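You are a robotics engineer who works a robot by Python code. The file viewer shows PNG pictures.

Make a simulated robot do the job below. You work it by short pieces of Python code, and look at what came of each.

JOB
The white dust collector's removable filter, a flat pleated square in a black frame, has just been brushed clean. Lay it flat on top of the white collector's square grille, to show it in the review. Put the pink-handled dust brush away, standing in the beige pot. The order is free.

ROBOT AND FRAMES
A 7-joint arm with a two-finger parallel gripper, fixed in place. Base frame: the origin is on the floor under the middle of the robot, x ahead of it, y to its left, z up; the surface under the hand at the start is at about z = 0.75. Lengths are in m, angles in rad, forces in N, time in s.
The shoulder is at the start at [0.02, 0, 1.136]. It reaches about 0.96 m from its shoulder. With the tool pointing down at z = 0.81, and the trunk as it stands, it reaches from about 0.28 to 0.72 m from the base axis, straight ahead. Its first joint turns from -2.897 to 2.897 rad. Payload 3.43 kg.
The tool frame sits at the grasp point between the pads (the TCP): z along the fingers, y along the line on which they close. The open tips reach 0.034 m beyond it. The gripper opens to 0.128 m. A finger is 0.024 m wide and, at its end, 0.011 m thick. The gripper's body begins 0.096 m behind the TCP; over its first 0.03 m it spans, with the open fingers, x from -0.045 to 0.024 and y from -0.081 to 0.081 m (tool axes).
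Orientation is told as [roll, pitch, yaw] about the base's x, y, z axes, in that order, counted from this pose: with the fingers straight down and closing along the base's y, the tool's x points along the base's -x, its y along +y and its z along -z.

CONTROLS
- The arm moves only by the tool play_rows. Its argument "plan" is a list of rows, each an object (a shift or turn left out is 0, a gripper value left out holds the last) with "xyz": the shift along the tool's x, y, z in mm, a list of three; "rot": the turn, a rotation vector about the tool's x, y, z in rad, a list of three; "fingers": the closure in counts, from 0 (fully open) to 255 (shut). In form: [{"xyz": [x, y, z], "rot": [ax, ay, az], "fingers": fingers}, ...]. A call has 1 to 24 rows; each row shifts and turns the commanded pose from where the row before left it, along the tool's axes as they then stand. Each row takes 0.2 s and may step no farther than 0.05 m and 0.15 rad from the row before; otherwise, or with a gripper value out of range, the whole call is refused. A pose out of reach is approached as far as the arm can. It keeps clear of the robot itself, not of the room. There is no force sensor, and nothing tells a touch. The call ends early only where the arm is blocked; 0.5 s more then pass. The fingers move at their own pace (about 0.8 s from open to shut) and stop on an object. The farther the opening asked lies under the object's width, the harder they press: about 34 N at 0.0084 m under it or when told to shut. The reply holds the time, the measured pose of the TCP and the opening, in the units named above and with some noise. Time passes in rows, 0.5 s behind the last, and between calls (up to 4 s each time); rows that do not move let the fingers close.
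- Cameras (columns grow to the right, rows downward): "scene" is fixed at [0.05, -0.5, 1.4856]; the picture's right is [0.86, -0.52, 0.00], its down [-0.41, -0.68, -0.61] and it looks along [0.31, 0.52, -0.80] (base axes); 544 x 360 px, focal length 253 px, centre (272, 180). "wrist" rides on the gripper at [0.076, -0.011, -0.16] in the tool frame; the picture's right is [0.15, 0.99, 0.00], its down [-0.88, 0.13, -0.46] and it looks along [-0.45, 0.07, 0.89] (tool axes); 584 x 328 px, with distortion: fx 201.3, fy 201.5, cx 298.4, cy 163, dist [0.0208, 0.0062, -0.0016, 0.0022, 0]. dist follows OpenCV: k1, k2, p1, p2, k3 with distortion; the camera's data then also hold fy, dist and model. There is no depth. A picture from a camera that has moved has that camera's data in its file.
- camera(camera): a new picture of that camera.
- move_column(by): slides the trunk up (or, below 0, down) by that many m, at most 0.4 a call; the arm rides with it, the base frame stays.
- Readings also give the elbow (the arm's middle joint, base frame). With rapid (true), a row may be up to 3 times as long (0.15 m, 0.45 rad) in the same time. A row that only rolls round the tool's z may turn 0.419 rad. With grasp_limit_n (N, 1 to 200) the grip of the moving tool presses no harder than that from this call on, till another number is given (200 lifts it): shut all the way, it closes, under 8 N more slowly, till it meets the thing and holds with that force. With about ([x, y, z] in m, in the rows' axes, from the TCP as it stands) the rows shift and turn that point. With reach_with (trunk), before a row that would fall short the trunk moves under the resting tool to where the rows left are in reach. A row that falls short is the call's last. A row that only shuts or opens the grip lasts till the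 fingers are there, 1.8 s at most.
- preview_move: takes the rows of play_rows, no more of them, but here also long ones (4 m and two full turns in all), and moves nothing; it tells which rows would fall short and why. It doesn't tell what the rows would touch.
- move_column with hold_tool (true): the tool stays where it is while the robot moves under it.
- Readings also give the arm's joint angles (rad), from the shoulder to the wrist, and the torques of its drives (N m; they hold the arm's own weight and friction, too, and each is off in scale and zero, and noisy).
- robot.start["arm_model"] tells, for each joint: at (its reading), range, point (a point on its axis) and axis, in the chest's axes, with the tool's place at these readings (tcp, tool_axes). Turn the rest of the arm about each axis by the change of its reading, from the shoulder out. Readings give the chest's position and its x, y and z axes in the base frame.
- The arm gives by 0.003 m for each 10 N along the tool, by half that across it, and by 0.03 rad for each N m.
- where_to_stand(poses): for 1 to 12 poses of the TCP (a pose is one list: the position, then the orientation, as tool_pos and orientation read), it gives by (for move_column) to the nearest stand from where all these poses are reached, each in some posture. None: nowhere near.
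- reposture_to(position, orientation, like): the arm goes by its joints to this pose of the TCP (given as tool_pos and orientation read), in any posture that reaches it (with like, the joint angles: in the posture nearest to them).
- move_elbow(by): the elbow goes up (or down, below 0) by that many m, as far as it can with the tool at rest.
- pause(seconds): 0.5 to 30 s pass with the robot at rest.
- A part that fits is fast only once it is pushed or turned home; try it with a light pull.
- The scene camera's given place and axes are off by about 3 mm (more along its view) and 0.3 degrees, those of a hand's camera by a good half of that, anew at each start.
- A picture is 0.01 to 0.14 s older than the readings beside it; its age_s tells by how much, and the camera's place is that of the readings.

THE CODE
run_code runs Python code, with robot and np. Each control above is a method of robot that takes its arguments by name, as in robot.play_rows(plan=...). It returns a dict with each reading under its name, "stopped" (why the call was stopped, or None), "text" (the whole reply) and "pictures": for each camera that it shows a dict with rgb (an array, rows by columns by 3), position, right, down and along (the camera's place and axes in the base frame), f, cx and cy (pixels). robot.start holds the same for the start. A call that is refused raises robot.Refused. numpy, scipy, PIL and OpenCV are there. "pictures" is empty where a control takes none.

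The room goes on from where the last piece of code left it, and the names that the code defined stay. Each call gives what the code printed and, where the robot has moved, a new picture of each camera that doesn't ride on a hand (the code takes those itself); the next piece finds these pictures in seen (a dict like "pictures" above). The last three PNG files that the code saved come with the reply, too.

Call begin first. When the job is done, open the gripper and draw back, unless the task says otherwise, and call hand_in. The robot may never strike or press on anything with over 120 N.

Request:
begin()

```text
The code runs in /workdir/runs/start0.
time_s: 0.0
tool_pos: [0.46, 0.2402, 1.0021]
orientation: [0.0, -0.001, 0.0]
opening: 0.128
joint angles: [-0.517, 0.49, -0.021, 1.731, 0.012, 0.92, 0.49]
joint torques: [0.11, -15.87, 0.08, -8.39, 0.12, -0.13, -0.17]
elbow: [0.1951, 0.0976, 1.436]
trunk travel left (down, up): [-0.2, 0.124]
chest position: [-0.0006, -0.0005, 1.136]
chest axes: [[1.0, 0.0, 0.0], [0.0, 1.0, 0.0], [0.0, 0.0, 1.0]]
at 0 s; pictures: scene
```

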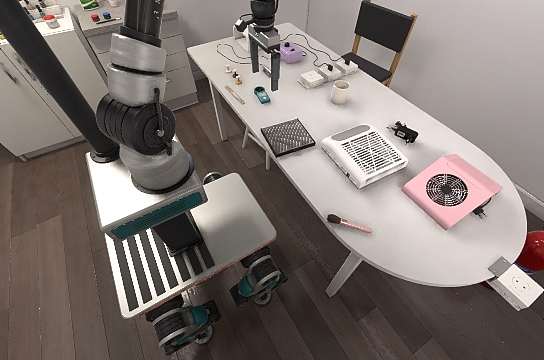

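```python
from PIL import Image
import cv2
print(robot.start.keys())
print(robot.start['arm_model'])
s=robot.camera(camera='scene'); w=robot.camera(camera='wrist')
print(s['text']); print(w['text'])
S=s['pictures']['scene']; W=w['pictures']['wrist']
print({k:v for k,v in S.items() if k!='rgb'}); print({k:v for k,v in W.items() if k!='rgb'})
Image.fromarray(S['rgb'][0:300,180:544]).resize((364*4,1200),Image.LANCZOS).save('s.png')
Image.fromarray(W['rgb']).resize((584*2,328*2),Image.LANCZOS).save('w.png')
```

```text
dict_keys(['stopped', 'text', 'time_s', 'tool_pos', 'orientation', 'opening', 'joint angles', 'joint torques', 'elbow', 'trunk travel left (down, up)', 'chest position', 'chest axes', 'pictures', 'arm_model'])
{'at': [-0.51592, 0.48974, -0.02094, 1.73206, 0.01222, 0.91979, 0.48991], 'range': [[-2.86234, 2.86234], [-1.46608, 2.05949], [-2.56563, 2.56563], [0.03491, 2.56563], [-2.86234, 2.86234], [-2.00713, 2.00713], [-3.00197, 3.00197]], 'point': [[0.02, 0.0, -0.15], [0.02, 0.0, 0.0], [0.0642, 0.0251, 0.0953], [0.1953, 0.0985, 0.3008], [0.293, 0.1511, 0.2615], [0.46, 0.2402, 0.1174], [0.4601, 0.2402, 0.0474]], 'axis': [[0.0, 0.0, -1.0], [-0.4933, 0.8699, 0.0], [0.4092, 0.232, 0.8825], [-0.477, 0.8788, -0.0099], [0.702, 0.3743, -0.6059], [-0.4705, 0.8824, -0.0002], [0.0002, -0.0001, -1.0]], 'slides': [False, False, False, False, False, False, False], 'tcp': [0.4601, 0.2402, -0.1336], 'tool_axes': [[-1.0, 0.0, -0.0002], [0.0, 1.0, -0.0001], [0.0002, -0.0001, -1.0]]}
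taken
taken
{'position': array([ 0.05  , -0.5   ,  1.4856]), 'right': array([ 0.8556, -0.5177,  0.    ]), 'down': array([-0.412 , -0.6809, -0.6055]), 'along': array([ 0.3135,  0.518 , -0.7959]), 'f': 252.7, 'cx': 272.0, 'cy': 180.0, 'age_s': 0.043}
{'position': array([0.3856, 0.2282, 1.1623]), 'right': array([-0.1464,  0.9892, -0.0012]), 'down': array([0.8808, 0.131 , 0.4551]), 'along': array([ 0.4504,  0.0655, -0.8905]), 'f': 201.3, 'cx': 298.4, 'cy': 163.0, 'fy': 201.5, 'dist': array([ 0.0208,  0.0062, -0.0016,  0.0022,  0.    ]), 'model': 'radial', 'age_s': 0.043}
at 0 s; pictures: s.png, w.png
```

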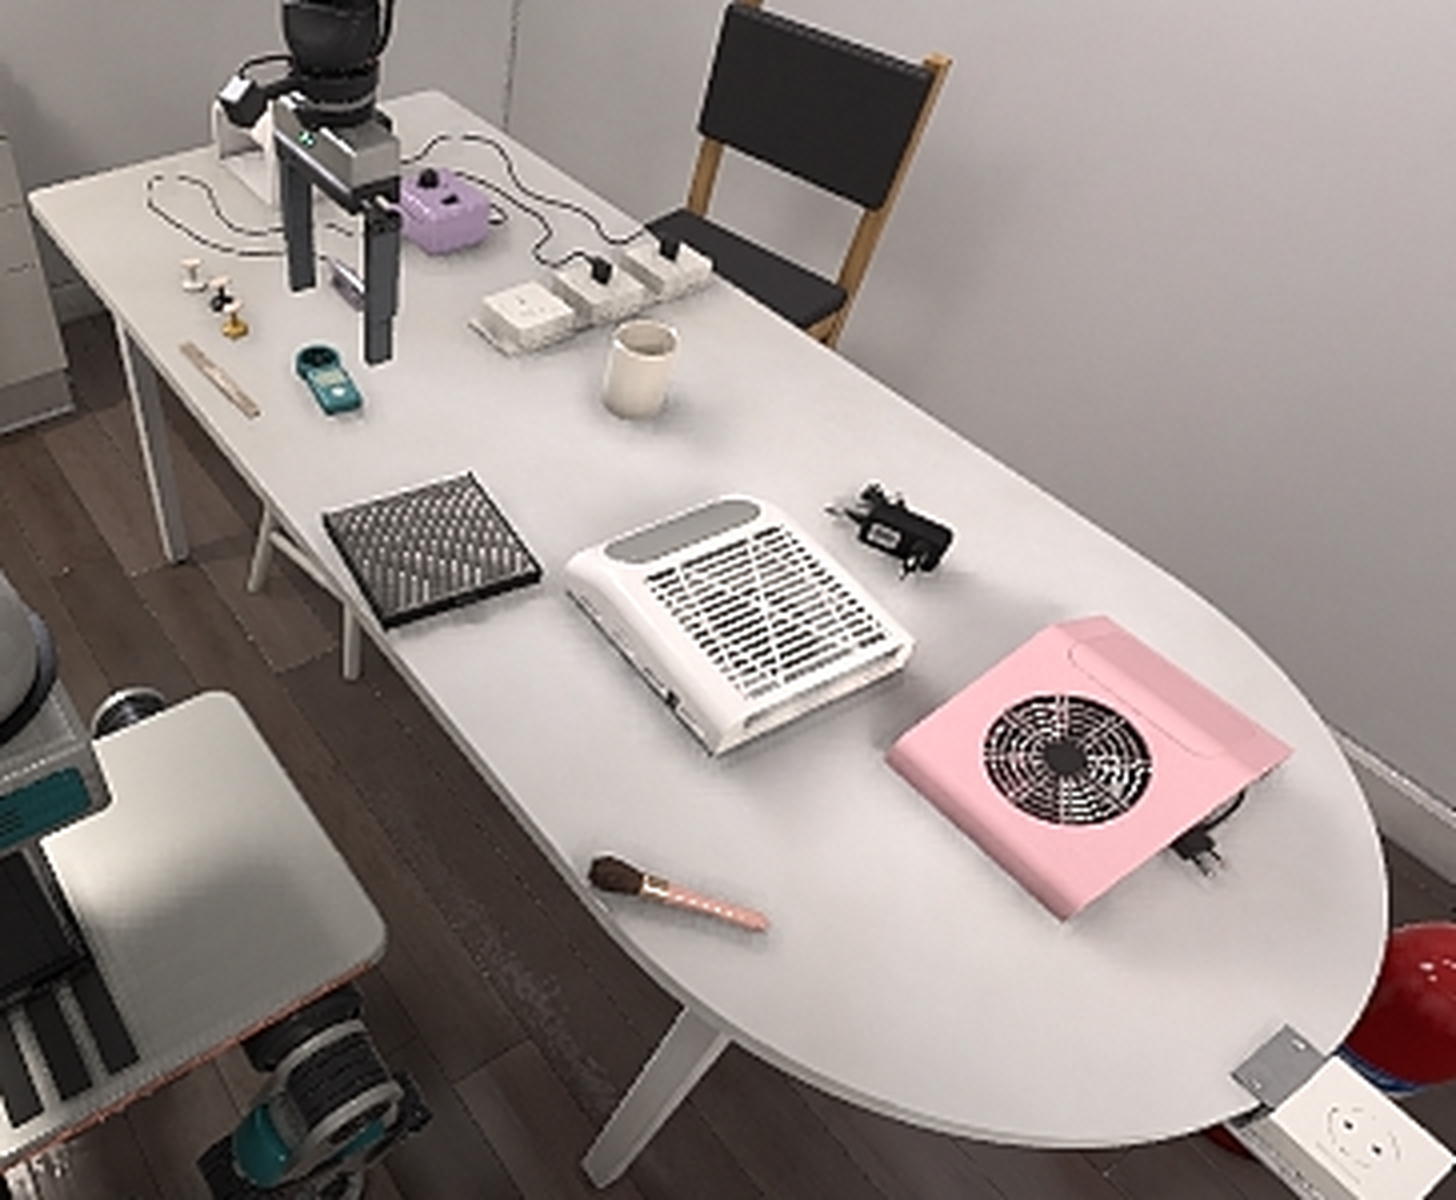

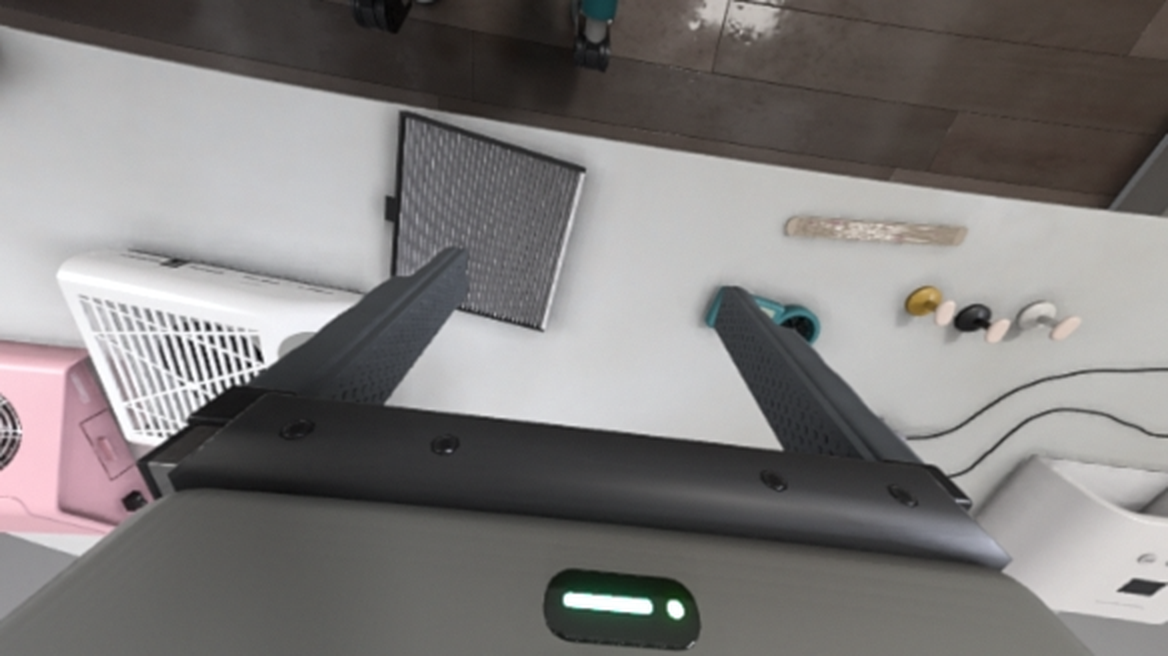

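```python
from scipy.spatial.transform import Rotation as Rot
R0=np.diag([-1.,1,-1])
def ray(P,u,v):
    if 'dist' in P:
        K=np.array([[P['f'],0,P['cx']],[0,P['fy'],P['cy']],[0,0,1]])
        x,y=cv2.undistortPoints(np.array([[[u,v]]],float),K,np.array(P['dist']))[0,0]
    else: x,y=(u-P['cx'])/P['f'],(v-P['cy'])/P['f']
    d=x*np.array(P['right'])+y*np.array(P['down'])+np.array(P['along'])
    return np.array(P['position']),d/np.linalg.norm(d)
def onz(P,u,v,z):
    o,d=ray(P,u,v); return o+d*(z-o[2])/d[2]
def proj(P,X):
    X=np.atleast_2d(X)-P['position']
    c=np.stack([X@P['right'],X@P['down'],X@P['along']],1)
    if 'dist' in P:
        K=np.array([[P['f'],0,P['cx']],[0,P['fy'],P['cy']],[0,0,1]])
        return cv2.projectPoints(c,np.zeros(3),np.zeros(3),K,np.array(P['dist']))[0][:,0]
    return np.stack([c[:,0]/c[:,2]*P['f']+P['cx'],c[:,1]/c[:,2]*P['f']+P['cy']],1)
def tri(*obs):
    A=np.zeros((3,3));b=np.zeros(3);rs=[]
    for P,u,v in obs:
        o,d=ray(P,u,v);M=np.eye(3)-np.outer(d,d);A+=M;b+=M@o;rs.append((o,M))
    X=np.linalg.solve(A,b)
    return X.round(4),[round(float(np.linalg.norm(M@(X-o))),4) for o,M in rs]
np.set_printoptions(precision=4,suppress=True)
def sp(x,y): return (180+(x+.5)/4-.5,(y+.5)/4-.5)
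def wp(x,y): return ((x+.5)/2-.5,(y+.5)/2-.5)
for n,a,b in [('f nl',(324,513),(585,169)),('f fl',(471,473),(545,329)),('f nr',(386,618),(401,111))]:
    print(n,tri((S,*sp(*a)),(W,*wp(*b))))
print('fr',onz(S,*sp(540,570),.765))
for n,a,z in [('pot base',(636,400),.75),('pot top',(647,338),.84),('bristle',(590,868),.76),('end',(768,925),.757),('g1',(645,577),.8),('g2',(775,525),.8),('g3',(888,640),.8),('g4',(752,700),.8)]:
    print(n,onz(S,*sp(*a),z))
def crop(P,name,box,k=4):
    x0,y0,x1,y1=box
    Image.fromarray(P['rgb'][y0:y1,x0:x1]).resize(((x1-x0)*k,(y1-y0)*k),Image.BICUBIC).save(name)
crop(W,'a.png',(170,40,320,180),7)
crop(S,'b.png',(250,105,420,200),8)
```

```text
f nl (array([0.4284, 0.2216, 0.776 ]), [0.0023, 0.0023])
f fl (array([0.5996, 0.1999, 0.7697]), [0.0036, 0.0036])
f nr (array([0.4066, 0.062 , 0.774 ]), [0.0018, 0.0018])
fr [0.581  0.0444 0.765 ]
pot base [0.8671 0.2292 0.75  ]
pot top [0.8536 0.2232 0.84  ]
bristle [ 0.4117 -0.2484  0.76  ]
end [ 0.5008 -0.3596  0.757 ]
g1 [ 0.6353 -0.0416  0.8   ]
g2 [ 0.7949 -0.0525  0.8   ]
g3 [ 0.771 -0.218  0.8  ]
g4 [ 0.6157 -0.2053  0.8   ]
at 0 s; pictures: a.png, b.png
```

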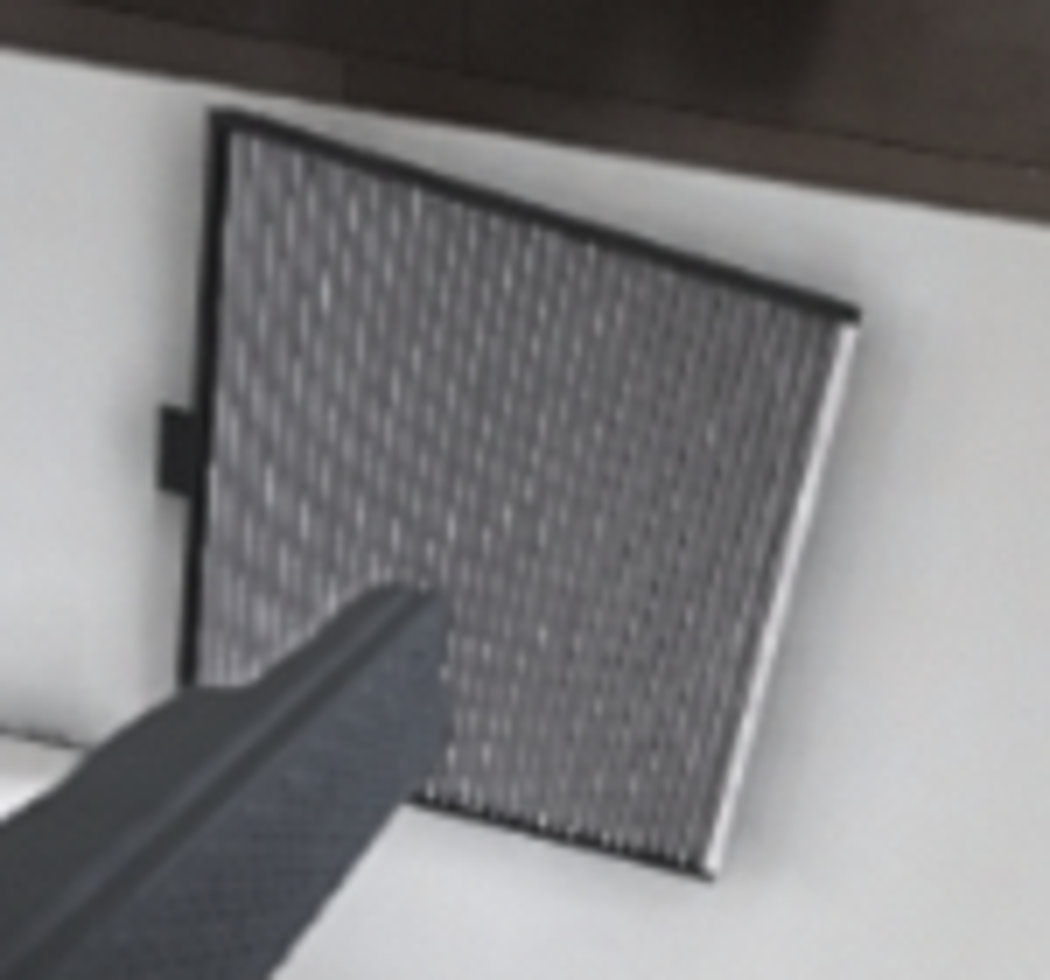

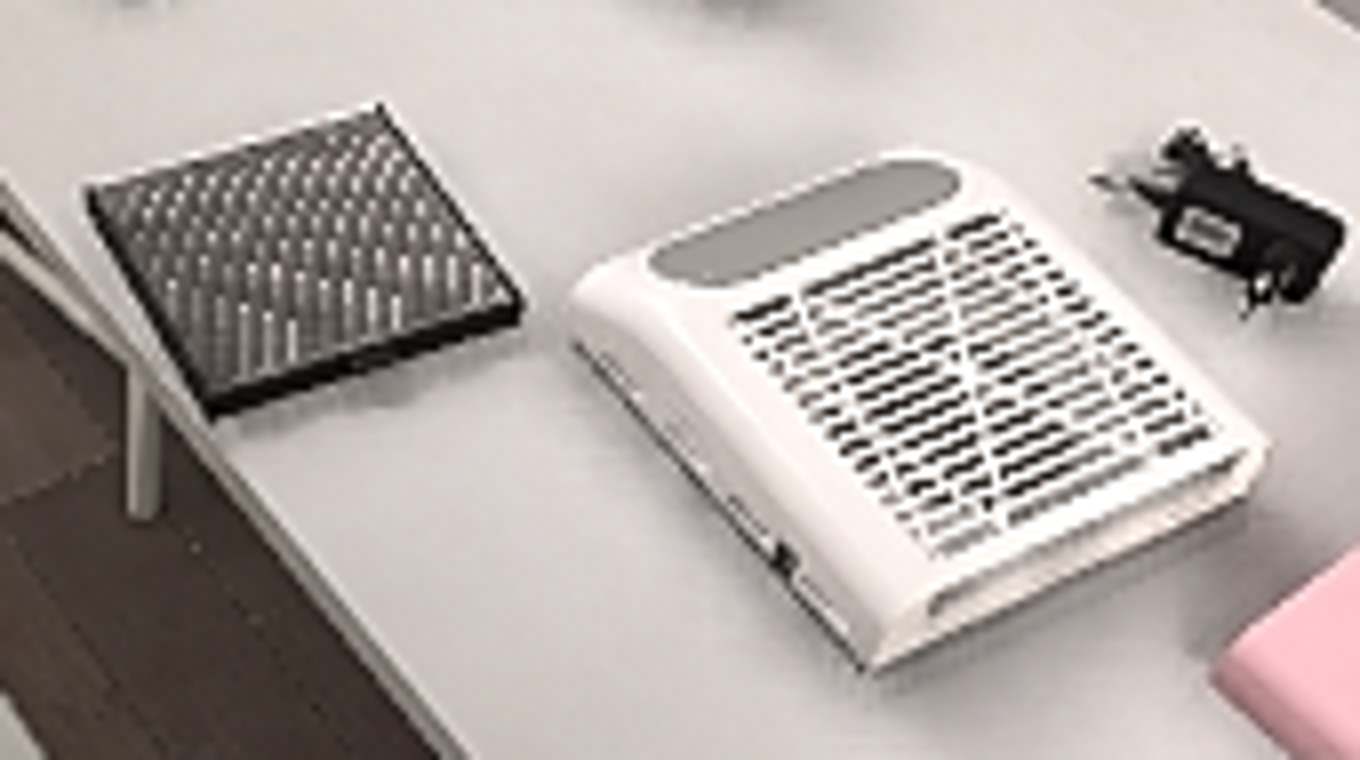

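```python
def Rof(rpy): return Rot.from_euler('xyz',rpy).as_matrix()@R0
def rpyof(R): return Rot.from_matrix(R@R0.T).as_euler('xyz')
last=robot.start
def upd(r):
    global last; last=r; return r
def pose(): return np.array(last['tool_pos']),Rof(last['orientation'])
def mkrows(p0,Ra,p1,Rb,step=.03,astep=.1,fingers=None):
    rv=Rot.from_matrix(Ra.T@Rb).as_rotvec()
    n=int(max(1,np.ceil(np.linalg.norm(p1-p0)/step),np.ceil(np.linalg.norm(rv)/astep)))
    rows=[];Rc=Ra.copy()
    for i in range(n):
        row={'xyz':[float(x) for x in Rc.T@(p1-p0)/n*1000],'rot':[float(x) for x in rv/n]}
        if fingers is not None: row['fingers']=int(fingers)
        rows.append(row);Rc=Rc@Rot.from_rotvec(rv/n).as_matrix()
    return rows
def show(r=None):
    r=r or last
    print('t',r['time_s'],'pos',r['tool_pos'],'rpy',r['orientation'],'open',r['opening'],'stop',r['stopped'],'\n  q',r['joint angles'],'tau',r['joint torques'],'elbow',r['elbow'],'chest',r['chest position'][2])
def move(p=None,R=None,step=.03,astep=.1,fingers=None,quiet=False,**kw):
    p0,Ra=pose()
    p=p0 if p is None else np.array(p,float)
    if R is None: R=Ra
    R=np.array(R,float)
    if R.shape==(3,): R=Rof(R)
    rows=mkrows(p0,Ra,p,R,step,astep,fingers)
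    for i in range(0,len(rows),24):
        r=upd(robot.play_rows(plan=rows[i:i+24],**kw))
        if r['stopped']: print('STOPPED',r['text']); break
    if not quiet: show()
    return r
def prev(p,R,frm=None):
    p0,Ra=pose()
    R=np.array(R,float)
    if R.shape==(3,): R=Rof(R)
    rows=[{'xyz':[float(x) for x in Ra.T@(np.array(p)-p0)*1000],'rot':[float(x) for x in Rot.from_matrix(Ra.T@R).as_rotvec()]}]
    print(robot.preview_move(plan=rows)['text'])
def grip(f,**kw):
    r=upd(robot.play_rows(plan=[{'fingers':int(f)}],**kw)); show(); return r
def wrist(name='w.png',k=2):
    P=robot.camera(camera='wrist')['pictures']['wrist']
    if name: Image.fromarray(P['rgb']).resize((584*k,328*k),Image.BICUBIC).save(name)
    return P
def scene():
    return robot.camera(camera='scene')['pictures']['scene']
move([.53,.07,.93],[0,0,0])
W1=wrist('w1.png')
move([.53,-.03,.90],[0,0,0])
W2=wrist('w2.png')
```

```text
t 2.0 pos [0.5296, 0.07, 0.9322] rpy [0.001, -0.001, 0.0] open 0.128 stop None 
  q [-0.171, 0.632, -0.047, 1.724, 0.04, 0.787, 0.105] tau [-0.63, -17.97, -0.92, -6.82, 0.11, -0.15, -0.12] elbow [0.259, 0.0377, 1.4057] chest 1.136
t 3.4 pos [0.5305, -0.0297, 0.8988] rpy [0.001, -0.001, 0.0] open 0.128 stop None 
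  q [0.023, 0.684, -0.045, 1.747, 0.047, 0.712, -0.094] tau [0.24, -18.18, -0.7, -6.62, 0.11, -0.12, -0.21] elbow [0.2736, -0.0057, 1.3891] chest 1.136
at 3 s; pictures: scene, w1.png, w2.png
```

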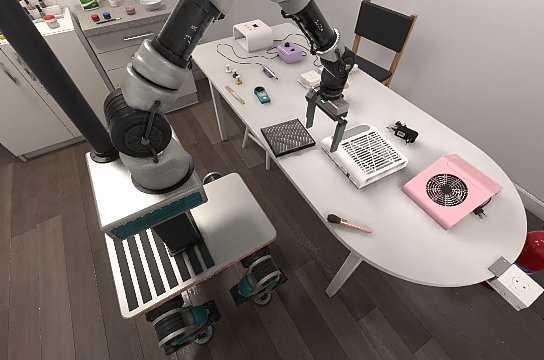

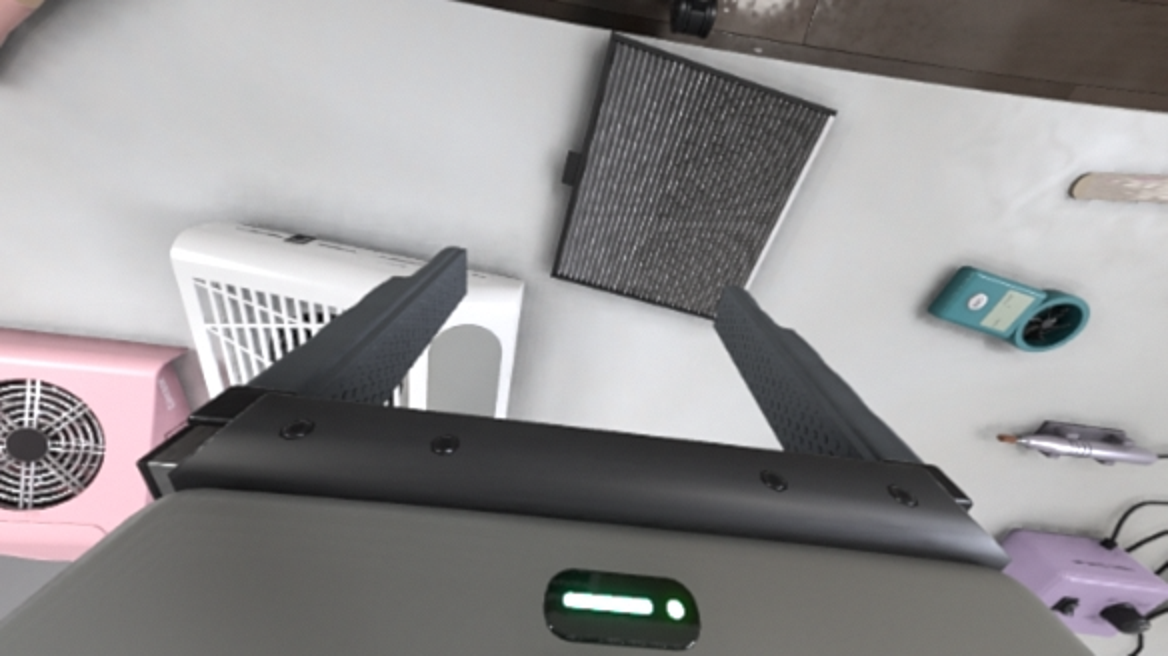

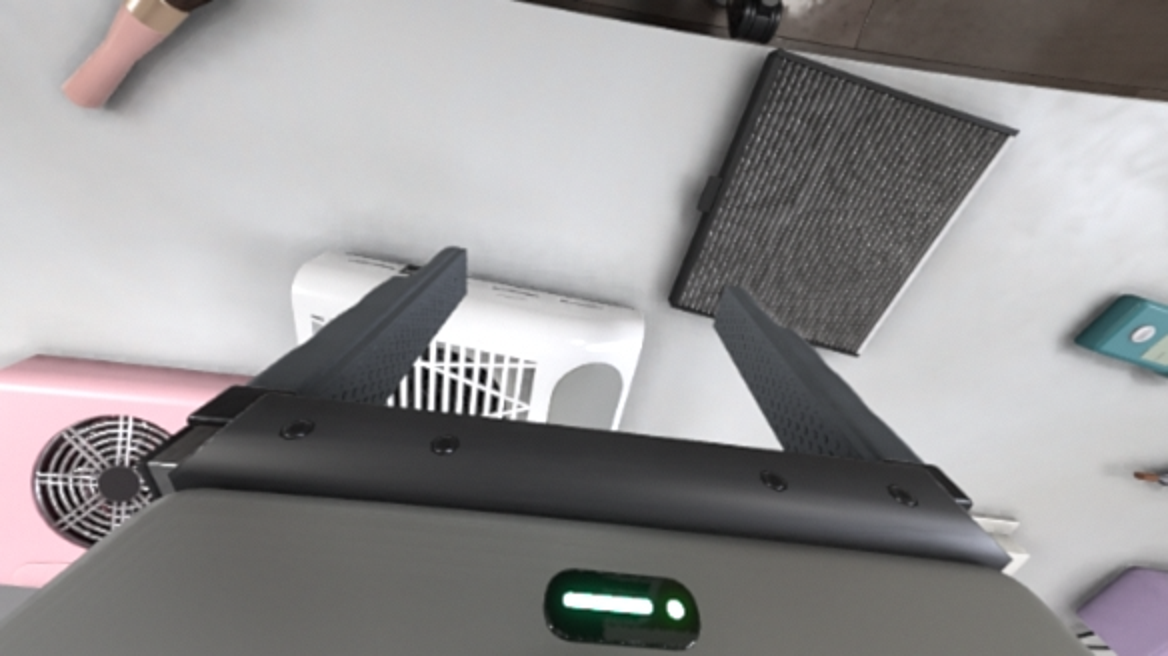

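```python
move([.47,-.03,.90],[0,0,0])
move([.47,-.03,.90],[0,0,1.45])
move([.49,-.005,.835],[0.,0,1.45])
W3=wrist('w3.png')
crop(W3,'c3.png',(160,20,440,200),5)
crop(W1,'c1.png',(260,0,440,180),6)
```

```text
t 4.5 pos [0.4698, -0.0285, 0.9001] rpy [0.001, -0.004, 0.0] open 0.128 stop None 
  q [0.026, 0.569, -0.045, 1.979, 0.045, 0.592, -0.103] tau [-0.49, -15.71, -0.83, -6.37, 0.16, 0.04, -0.17] elbow [0.2467, -0.0069, 1.4216] chest 1.136
t 7.9 pos [0.4705, -0.0333, 0.8997] rpy [0.011, 0.004, 1.455] open 0.128 stop None 
  q [0.326, 0.599, 0.314, 1.962, -0.304, 0.637, -1.269] tau [-0.23, -16.13, 1.68, -5.82, 0.18, -0.12, -0.09] elbow [0.2436, -0.0621, 1.4144] chest 1.136
t 9.0 pos [0.4909, -0.004, 0.8366] rpy [0.0, -0.001, 1.445] open 0.128 stop None 
  q [0.213, 0.763, 0.255, 1.894, -0.353, 0.531, -1.164] tau [-0.36, -17.83, 1.15, -5.45, 0.24, -0.21, -0.19] elbow [0.2863, -0.0495, 1.3744] chest 1.136
at 9 s; pictures: scene, w3.png, c3.png, c1.png
```

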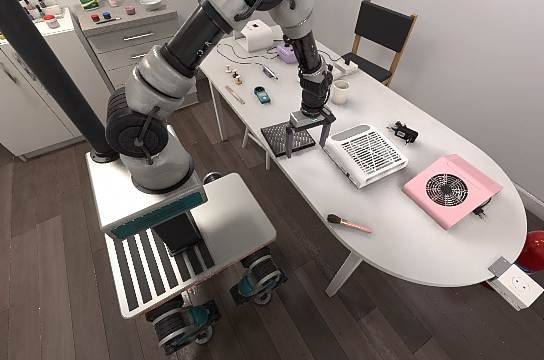

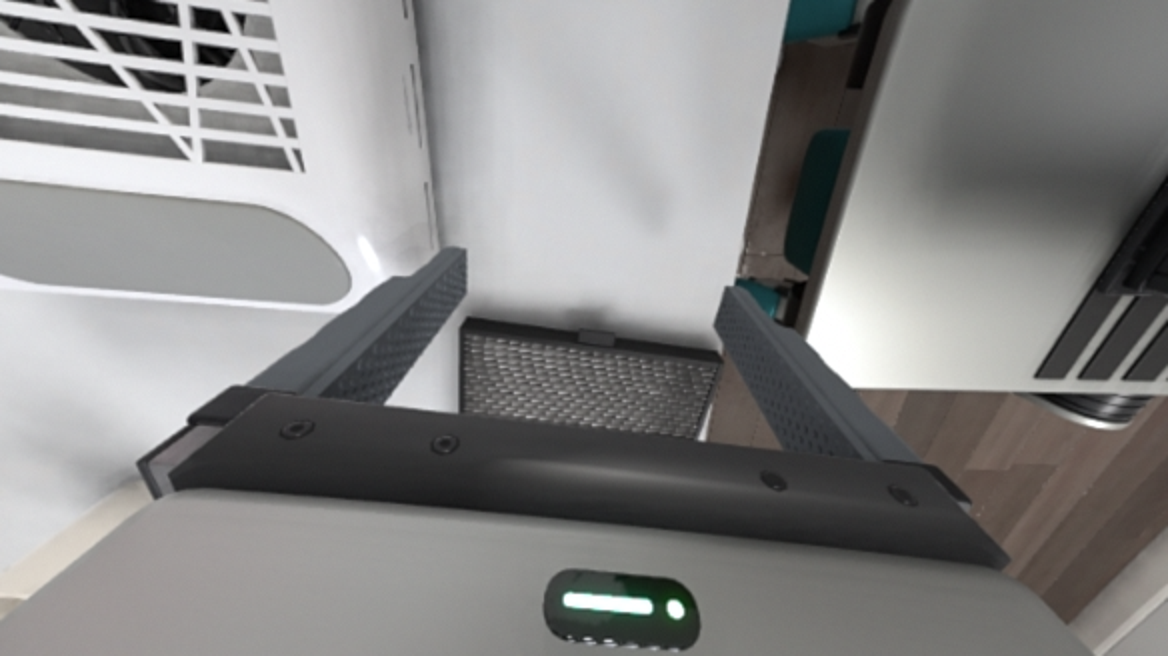

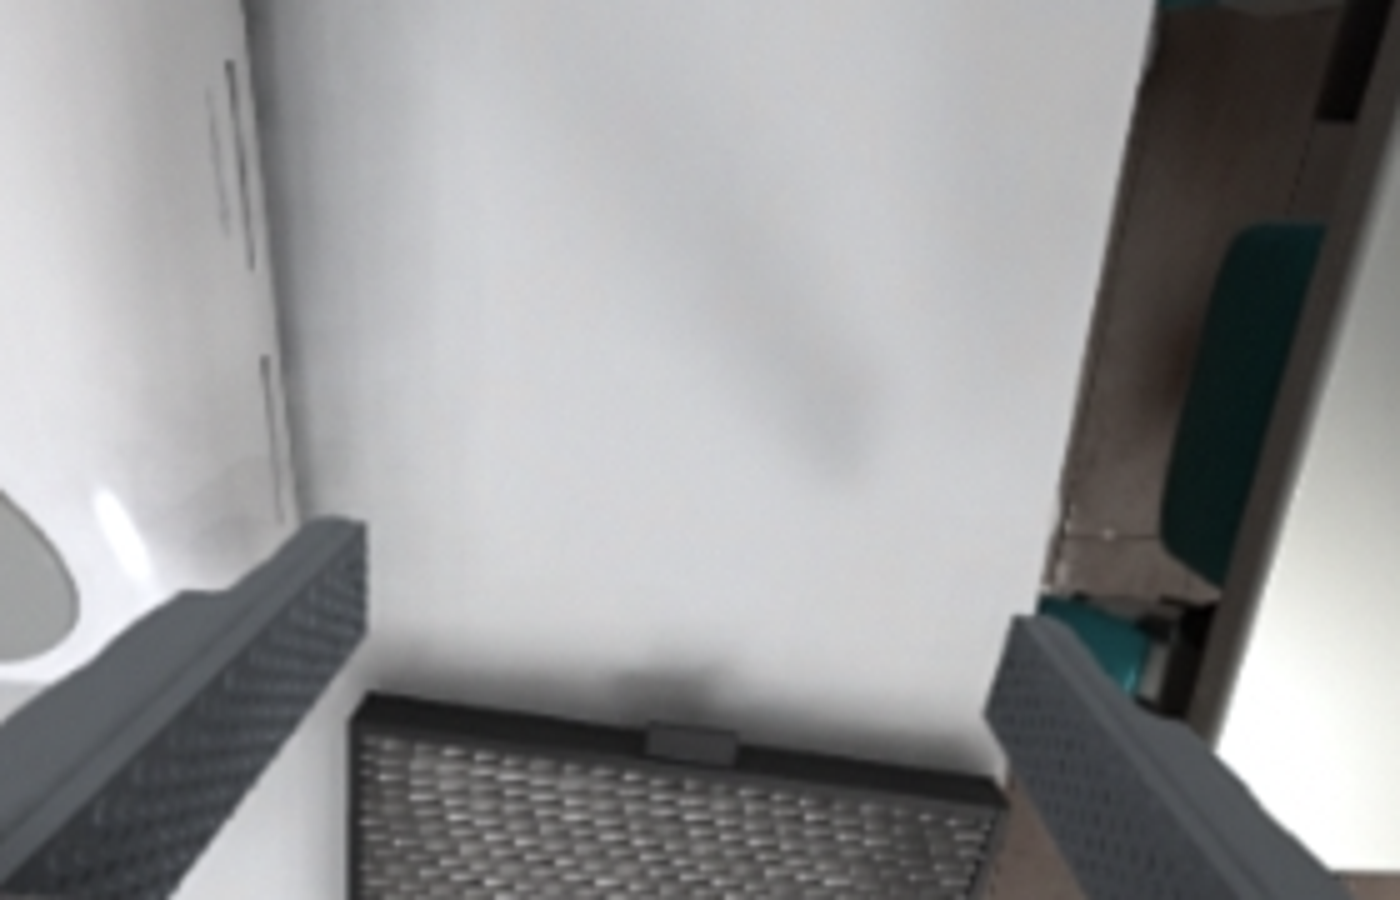

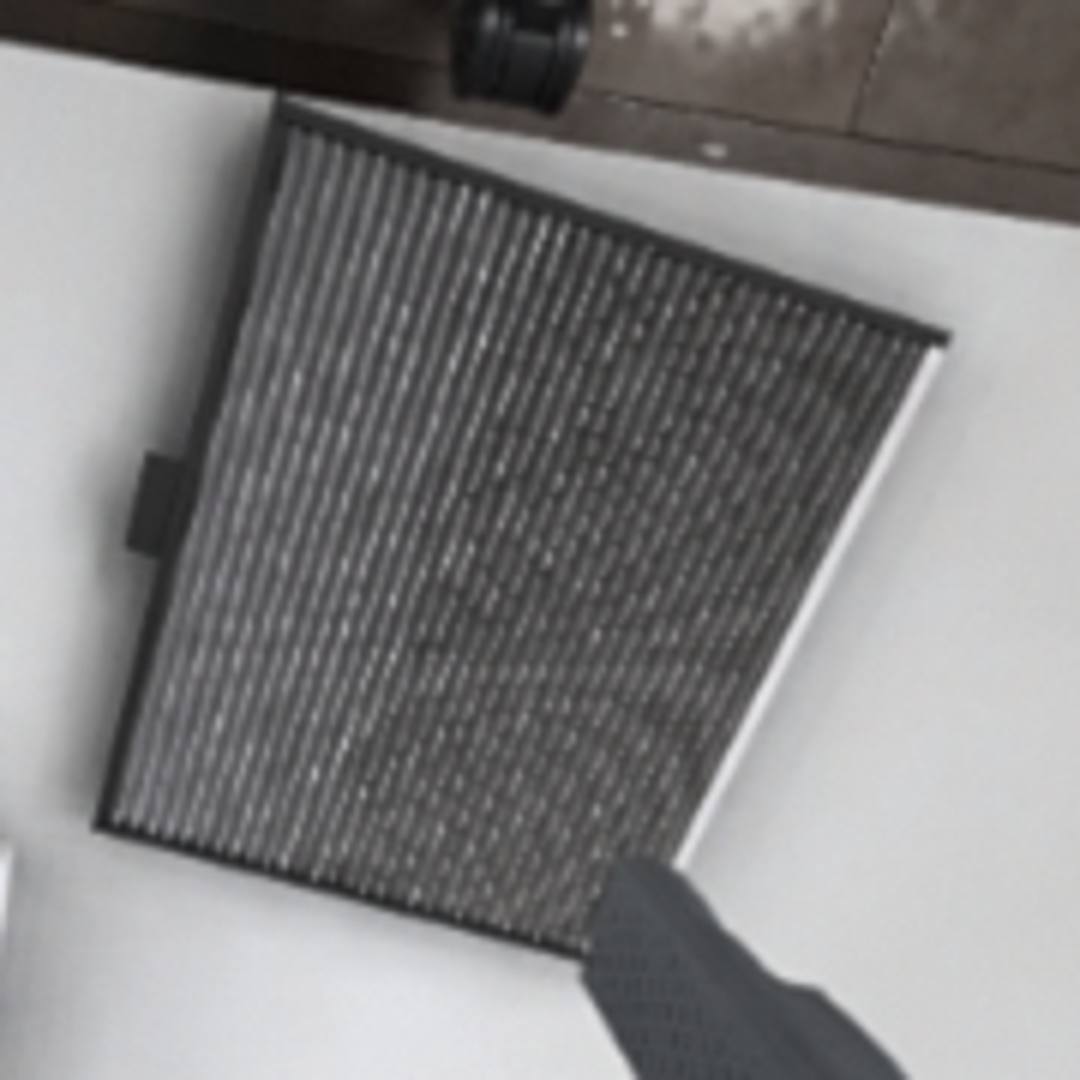

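```python
def cp(box,k): return lambda x,y:(box[0]+(x+.5)/k-.5,box[1]+(y+.5)/k-.5)
c1=cp((260,0),6);c3=cp((160,20),5);c0=cp((170,40),7)
print('nr',tri((W,*c0(212,108)),(W1,*c1(277,92)),(W2,*wp(778,48)),(W3,*c3(1008,797))))
print('nl',tri((W,*c0(862,312)),(W1,*c1(952,335)),(W2,*wp(1019,130))))
print('fr',tri((W1,*c1(92,828)),(W2,*wp(671,303)),(W3,*c3(350,718))))
print('fl',tri((W,*c0(715,880)),(W2,*wp(859,356))))
print('tab n',tri((W,*c0(160,405)),(W1,*c1(146,452)),(W3,*c3(738,735))))
print('tab f',tri((W,*c0(157,488)),(W1,*c1(126,550)),(W3,*c3(648,727))))
print('fr bottom',tri((W2,*wp(669,299)),(W3,*c3(368,692))), onz(W3,*c3(368,692),.75), onz(W3,*c3(992,777),.75))
move([.49,-.005,.93],[0.,0,1.45])
move([.55,-.1,.98],[0.,0,0])
move([.70,-.12,.98],[0.,-.2,0])
W4=wrist('w4.png')
move([.68,-.12,.98],[0.,-.2,0])
```

```text
nr (array([0.4044, 0.0603, 0.7666]), [0.0013, 0.0026, 0.0005, 0.0016])
nl (array([0.4269, 0.2235, 0.7695]), [0.0004, 0.0009, 0.0008])
fr (array([0.5757, 0.0371, 0.7682]), [0.0007, 0.0014, 0.0018])
fl (array([0.5981, 0.1998, 0.7706]), [0.0001, 0.0001])
tab n (array([0.4777, 0.041 , 0.7686]), [0.0006, 0.0012, 0.0009])
tab f (array([0.5005, 0.0385, 0.7695]), [0.0007, 0.0011, 0.0012])
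fr bottom (array([0.5766, 0.037 , 0.7552]), [0.0, 0.0]) [0.5784 0.0395 0.75  ] [0.4052 0.0626 0.75  ]
t 10.2 pos [0.4882, -0.0038, 0.928] rpy [-0.003, -0.001, 1.451] open 0.128 stop None 
  q [0.283, 0.565, 0.342, 1.911, -0.279, 0.709, -1.229] tau [0.1, -14.91, 0.96, -7.09, 0.23, 0.02, -0.22] elbow [0.235, -0.0522, 1.4212] chest 1.136
t 13.6 pos [0.5504, -0.0998, 0.9817] rpy [0.001, 0.0, -0.002] open 0.128 stop None 
  q [0.187, 0.611, -0.002, 1.592, 0.005, 0.939, -0.188] tau [-0.91, -16.84, -0.71, -7.52, 0.29, -0.07, -0.09] elbow [0.2538, -0.0432, 1.4116] chest 1.136
t 15.2 pos [0.7002, -0.1195, 0.9803] rpy [-0.002, -0.199, 0.002] open 0.128 stop None 
  q [0.195, 0.906, 0.017, 1.065, 0.026, 0.977, -0.202] tau [-1.04, -22.7, 0.08, -8.72, 0.25, -0.37, -0.17] elbow [0.3194, -0.0584, 1.331] chest 1.136
t 16.0 pos [0.679, -0.1216, 0.9804] rpy [-0.002, -0.202, 0.004] open 0.128 stop None 
  q [0.206, 0.838, 0.019, 1.196, 0.028, 0.909, -0.213] tau [-0.26, -21.48, -0.34, -8.46, 0.14, -0.46, -0.2] elbow [0.3031, -0.0581, 1.3488] chest 1.136
at 16 s; pictures: scene, w4.png
```

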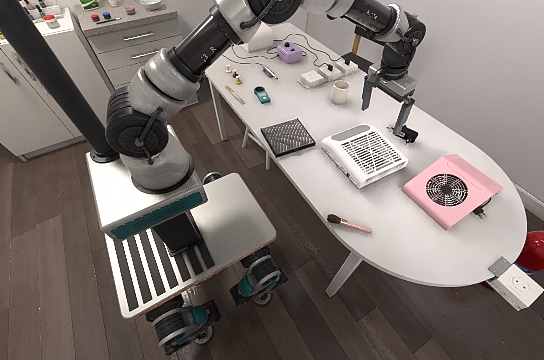

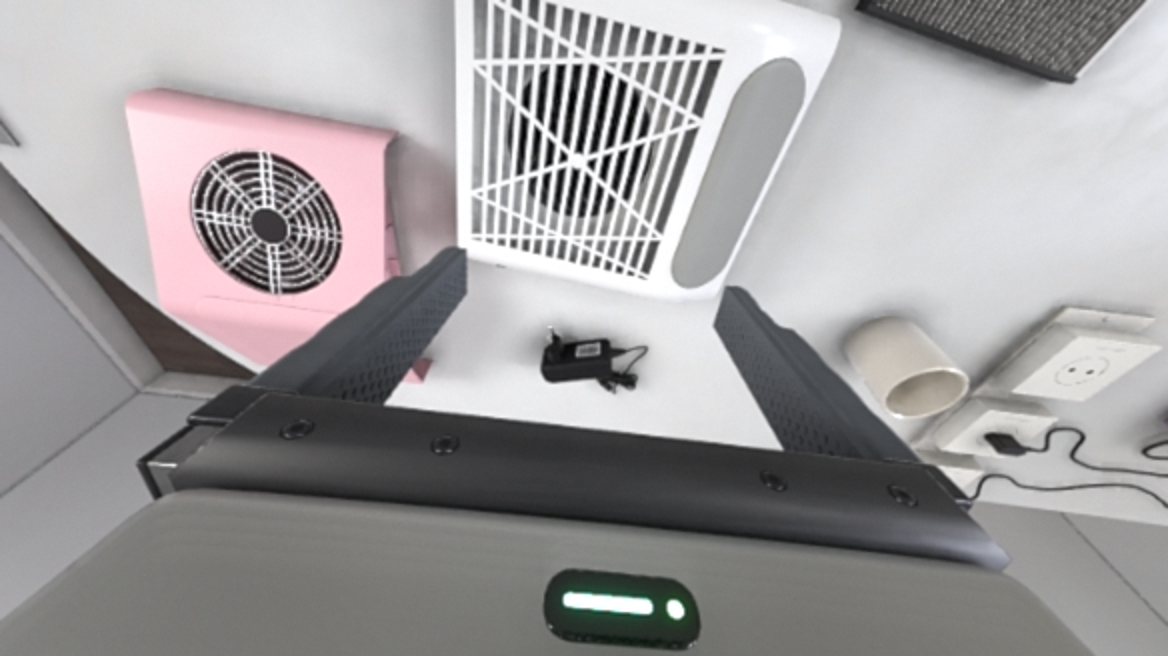

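```python
move([.64,-.09,.98],[0.,-.1,0])
W5=wrist('w5.png')
move([.74,.19,1.0],[0.,-.3,0.1])
W6=wrist('w6.png')
crop(W4,'c4.png',(200,0,440,170),5)
```

```text
t 16.8 pos [0.6397, -0.0896, 0.9819] rpy [-0.002, -0.099, -0.002] open 0.128 stop None 
  q [0.15, 0.777, 0.003, 1.295, 0.012, 0.97, -0.152] tau [-0.36, -20.51, -0.18, -8.96, 0.13, -0.24, -0.2] elbow [0.2938, -0.0405, 1.3687] chest 1.136
t 19.3 pos [0.7419, 0.19, 0.9969] rpy [0.006, -0.305, 0.094] open 0.128 stop None 
  q [-0.276, 1.016, -0.007, 0.826, -0.052, 1.002, 0.201] tau [0.15, -24.0, -0.2, -9.53, 0.18, -0.55, -0.21] elbow [0.3333, 0.0878, 1.2972] chest 1.136
at 19 s; pictures: scene, w5.png, w6.png, c4.png
```

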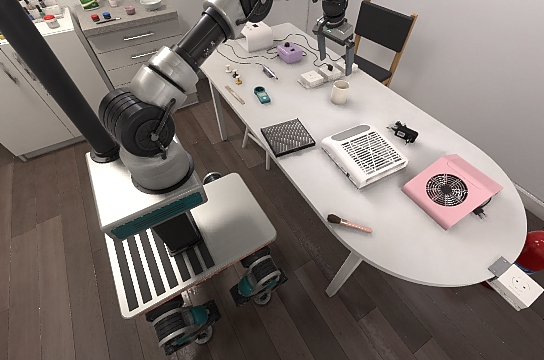

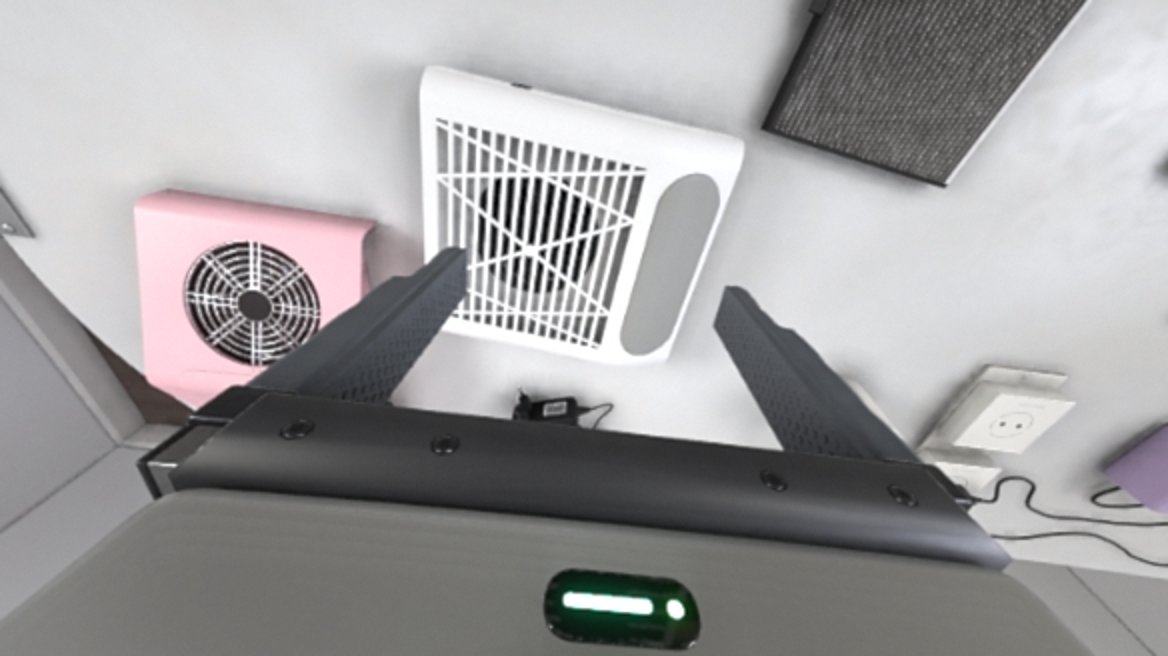

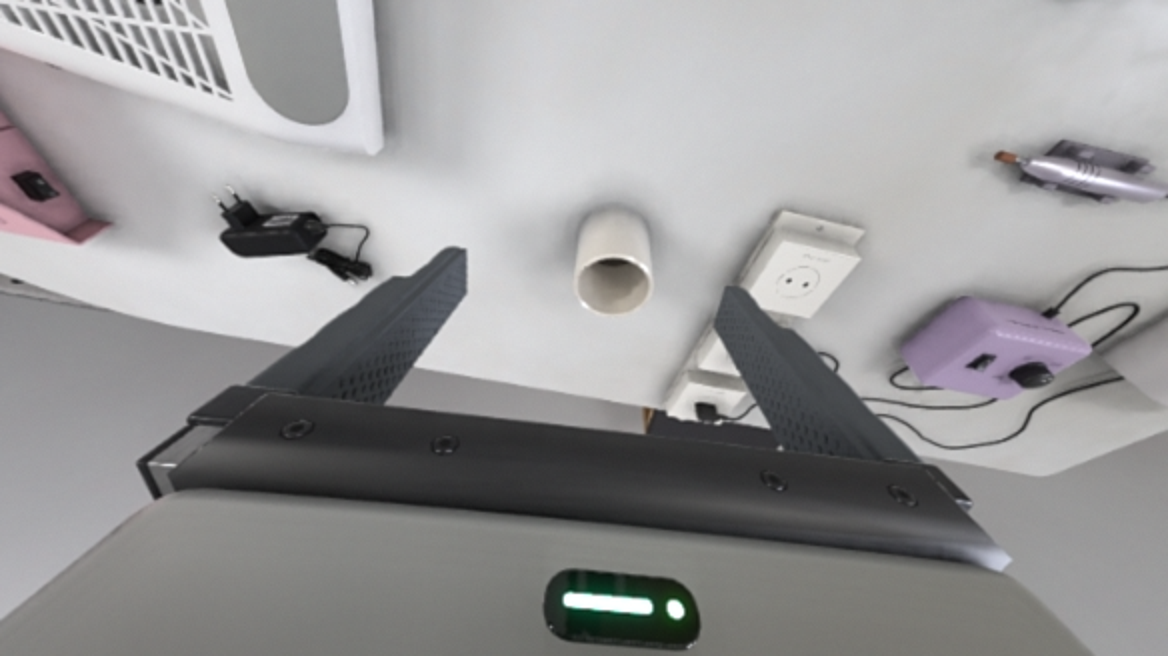

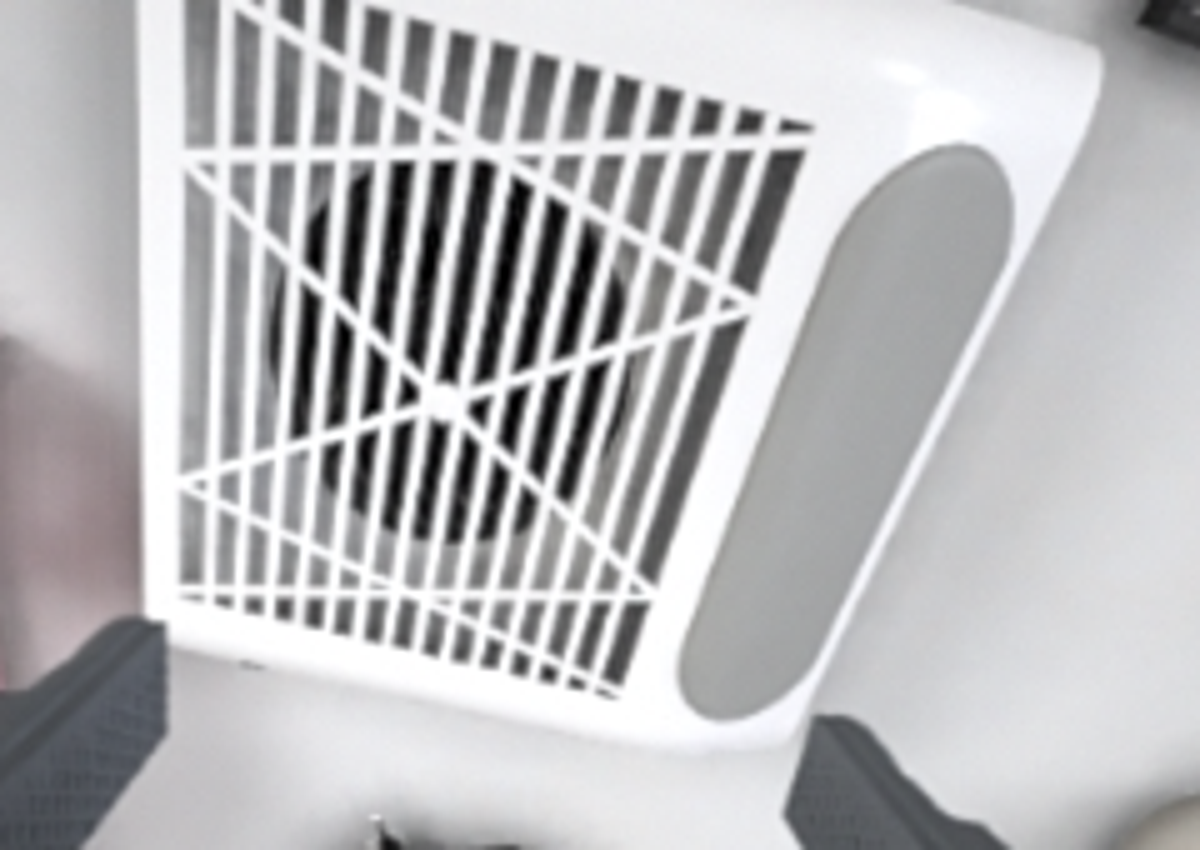

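```python
c4=cp((200,0),5);cS=cp((250,105),8)
print('g nl',tri((W4,*c4(817,127)),(W5,*wp(647,168)),(W3,*wp(304,173)),(S,*cS(725,315))))
print('g fl',tri((W4,*c4(620,700)),(W5,*wp(600,350)),(W6,*wp(234,101)),(S,*cS(1000,207))))
print('g fr',tri((W4,*c4(178,600)),(S,*cS(1218,440))))
print('g nr',tri((W5,*wp(435,117)),(W1,*wp(191,277)),(S,*cS(940,560))))
print('g c',tri((W4,*c4(443,402)),(W5,*wp(531,250))))
print('pot top',tri((W4,*wp(927,393)),(W6,*wp(613,285)),(S,*sp(647,338))))
for u,v in [(573,282),(654,287),(613,315),(613,254)]: print(onz(W6,*wp(u,v),.835))
for u,v in [(580,235),(648,235),(614,208)]: print(onz(W6,*wp(u,v),.75))
move([.55,-.1,1.0],[0.,0,0],step=.04)
move([.47,-.30,.92],[0.,0,0])
W7=wrist('w7.png')
move([.47,-.30,.86],[0.,0,-.9])
W8=wrist('w8.png')
```

```text
g nl (array([ 0.6064, -0.0603,  0.8293]), [0.0008, 0.0001, 0.0015, 0.0012])
g fl (array([ 0.7716, -0.0694,  0.8245]), [0.0013, 0.0008, 0.0014, 0.0016])
g fr (array([ 0.7631, -0.2228,  0.8103]), [0.0017, 0.0017])
g nr (array([ 0.5978, -0.2117,  0.8168]), [0.0004, 0.0021, 0.002])
g c (array([ 0.6854, -0.1411,  0.8161]), [0.0009, 0.0009])
pot top (array([0.8449, 0.2205, 0.8414]), [0.0021, 0.003, 0.0049])
[0.853  0.1871 0.835 ]
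[0.8391 0.2599 0.835 ]
[0.8827 0.2329 0.835 ]
[0.8142 0.2145 0.835 ]
[0.8561 0.1881 0.75  ]
[0.8377 0.258  0.75  ]
[0.8169 0.215  0.75  ]
t 21.6 pos [0.5495, -0.1013, 1.0032] rpy [0.004, 0.0, 0.004] open 0.128 stop None 
  q [0.176, 0.578, -0.016, 1.578, 0.014, 0.986, -0.202] tau [-0.37, -17.11, -0.81, -8.82, 0.1, -0.09, -0.11] elbow [0.2431, -0.0404, 1.4186] chest 1.136
t 23.7 pos [0.4702, -0.2992, 0.9212] rpy [-0.004, 0.006, 0.006] open 0.128 stop None 
  q [0.553, 0.71, -0.044, 1.618, 0.031, 0.817, -0.613] tau [0.14, -18.66, -0.38, -6.74, 0.08, -0.17, -0.17] elbow [0.2419, -0.1395, 1.3831] chest 1.136
t 26.0 pos [0.4705, -0.2999, 0.8595] rpy [-0.003, -0.003, -0.907] open 0.128 stop None 
  q [0.415, 0.836, -0.241, 1.621, 0.267, 0.716, 0.126] tau [-0.57, -18.74, -2.31, -6.54, 0.26, -0.12, -0.13] elbow [0.283, -0.1225, 1.351] chest 1.136
at 26 s; pictures: scene, w7.png, w8.png
```

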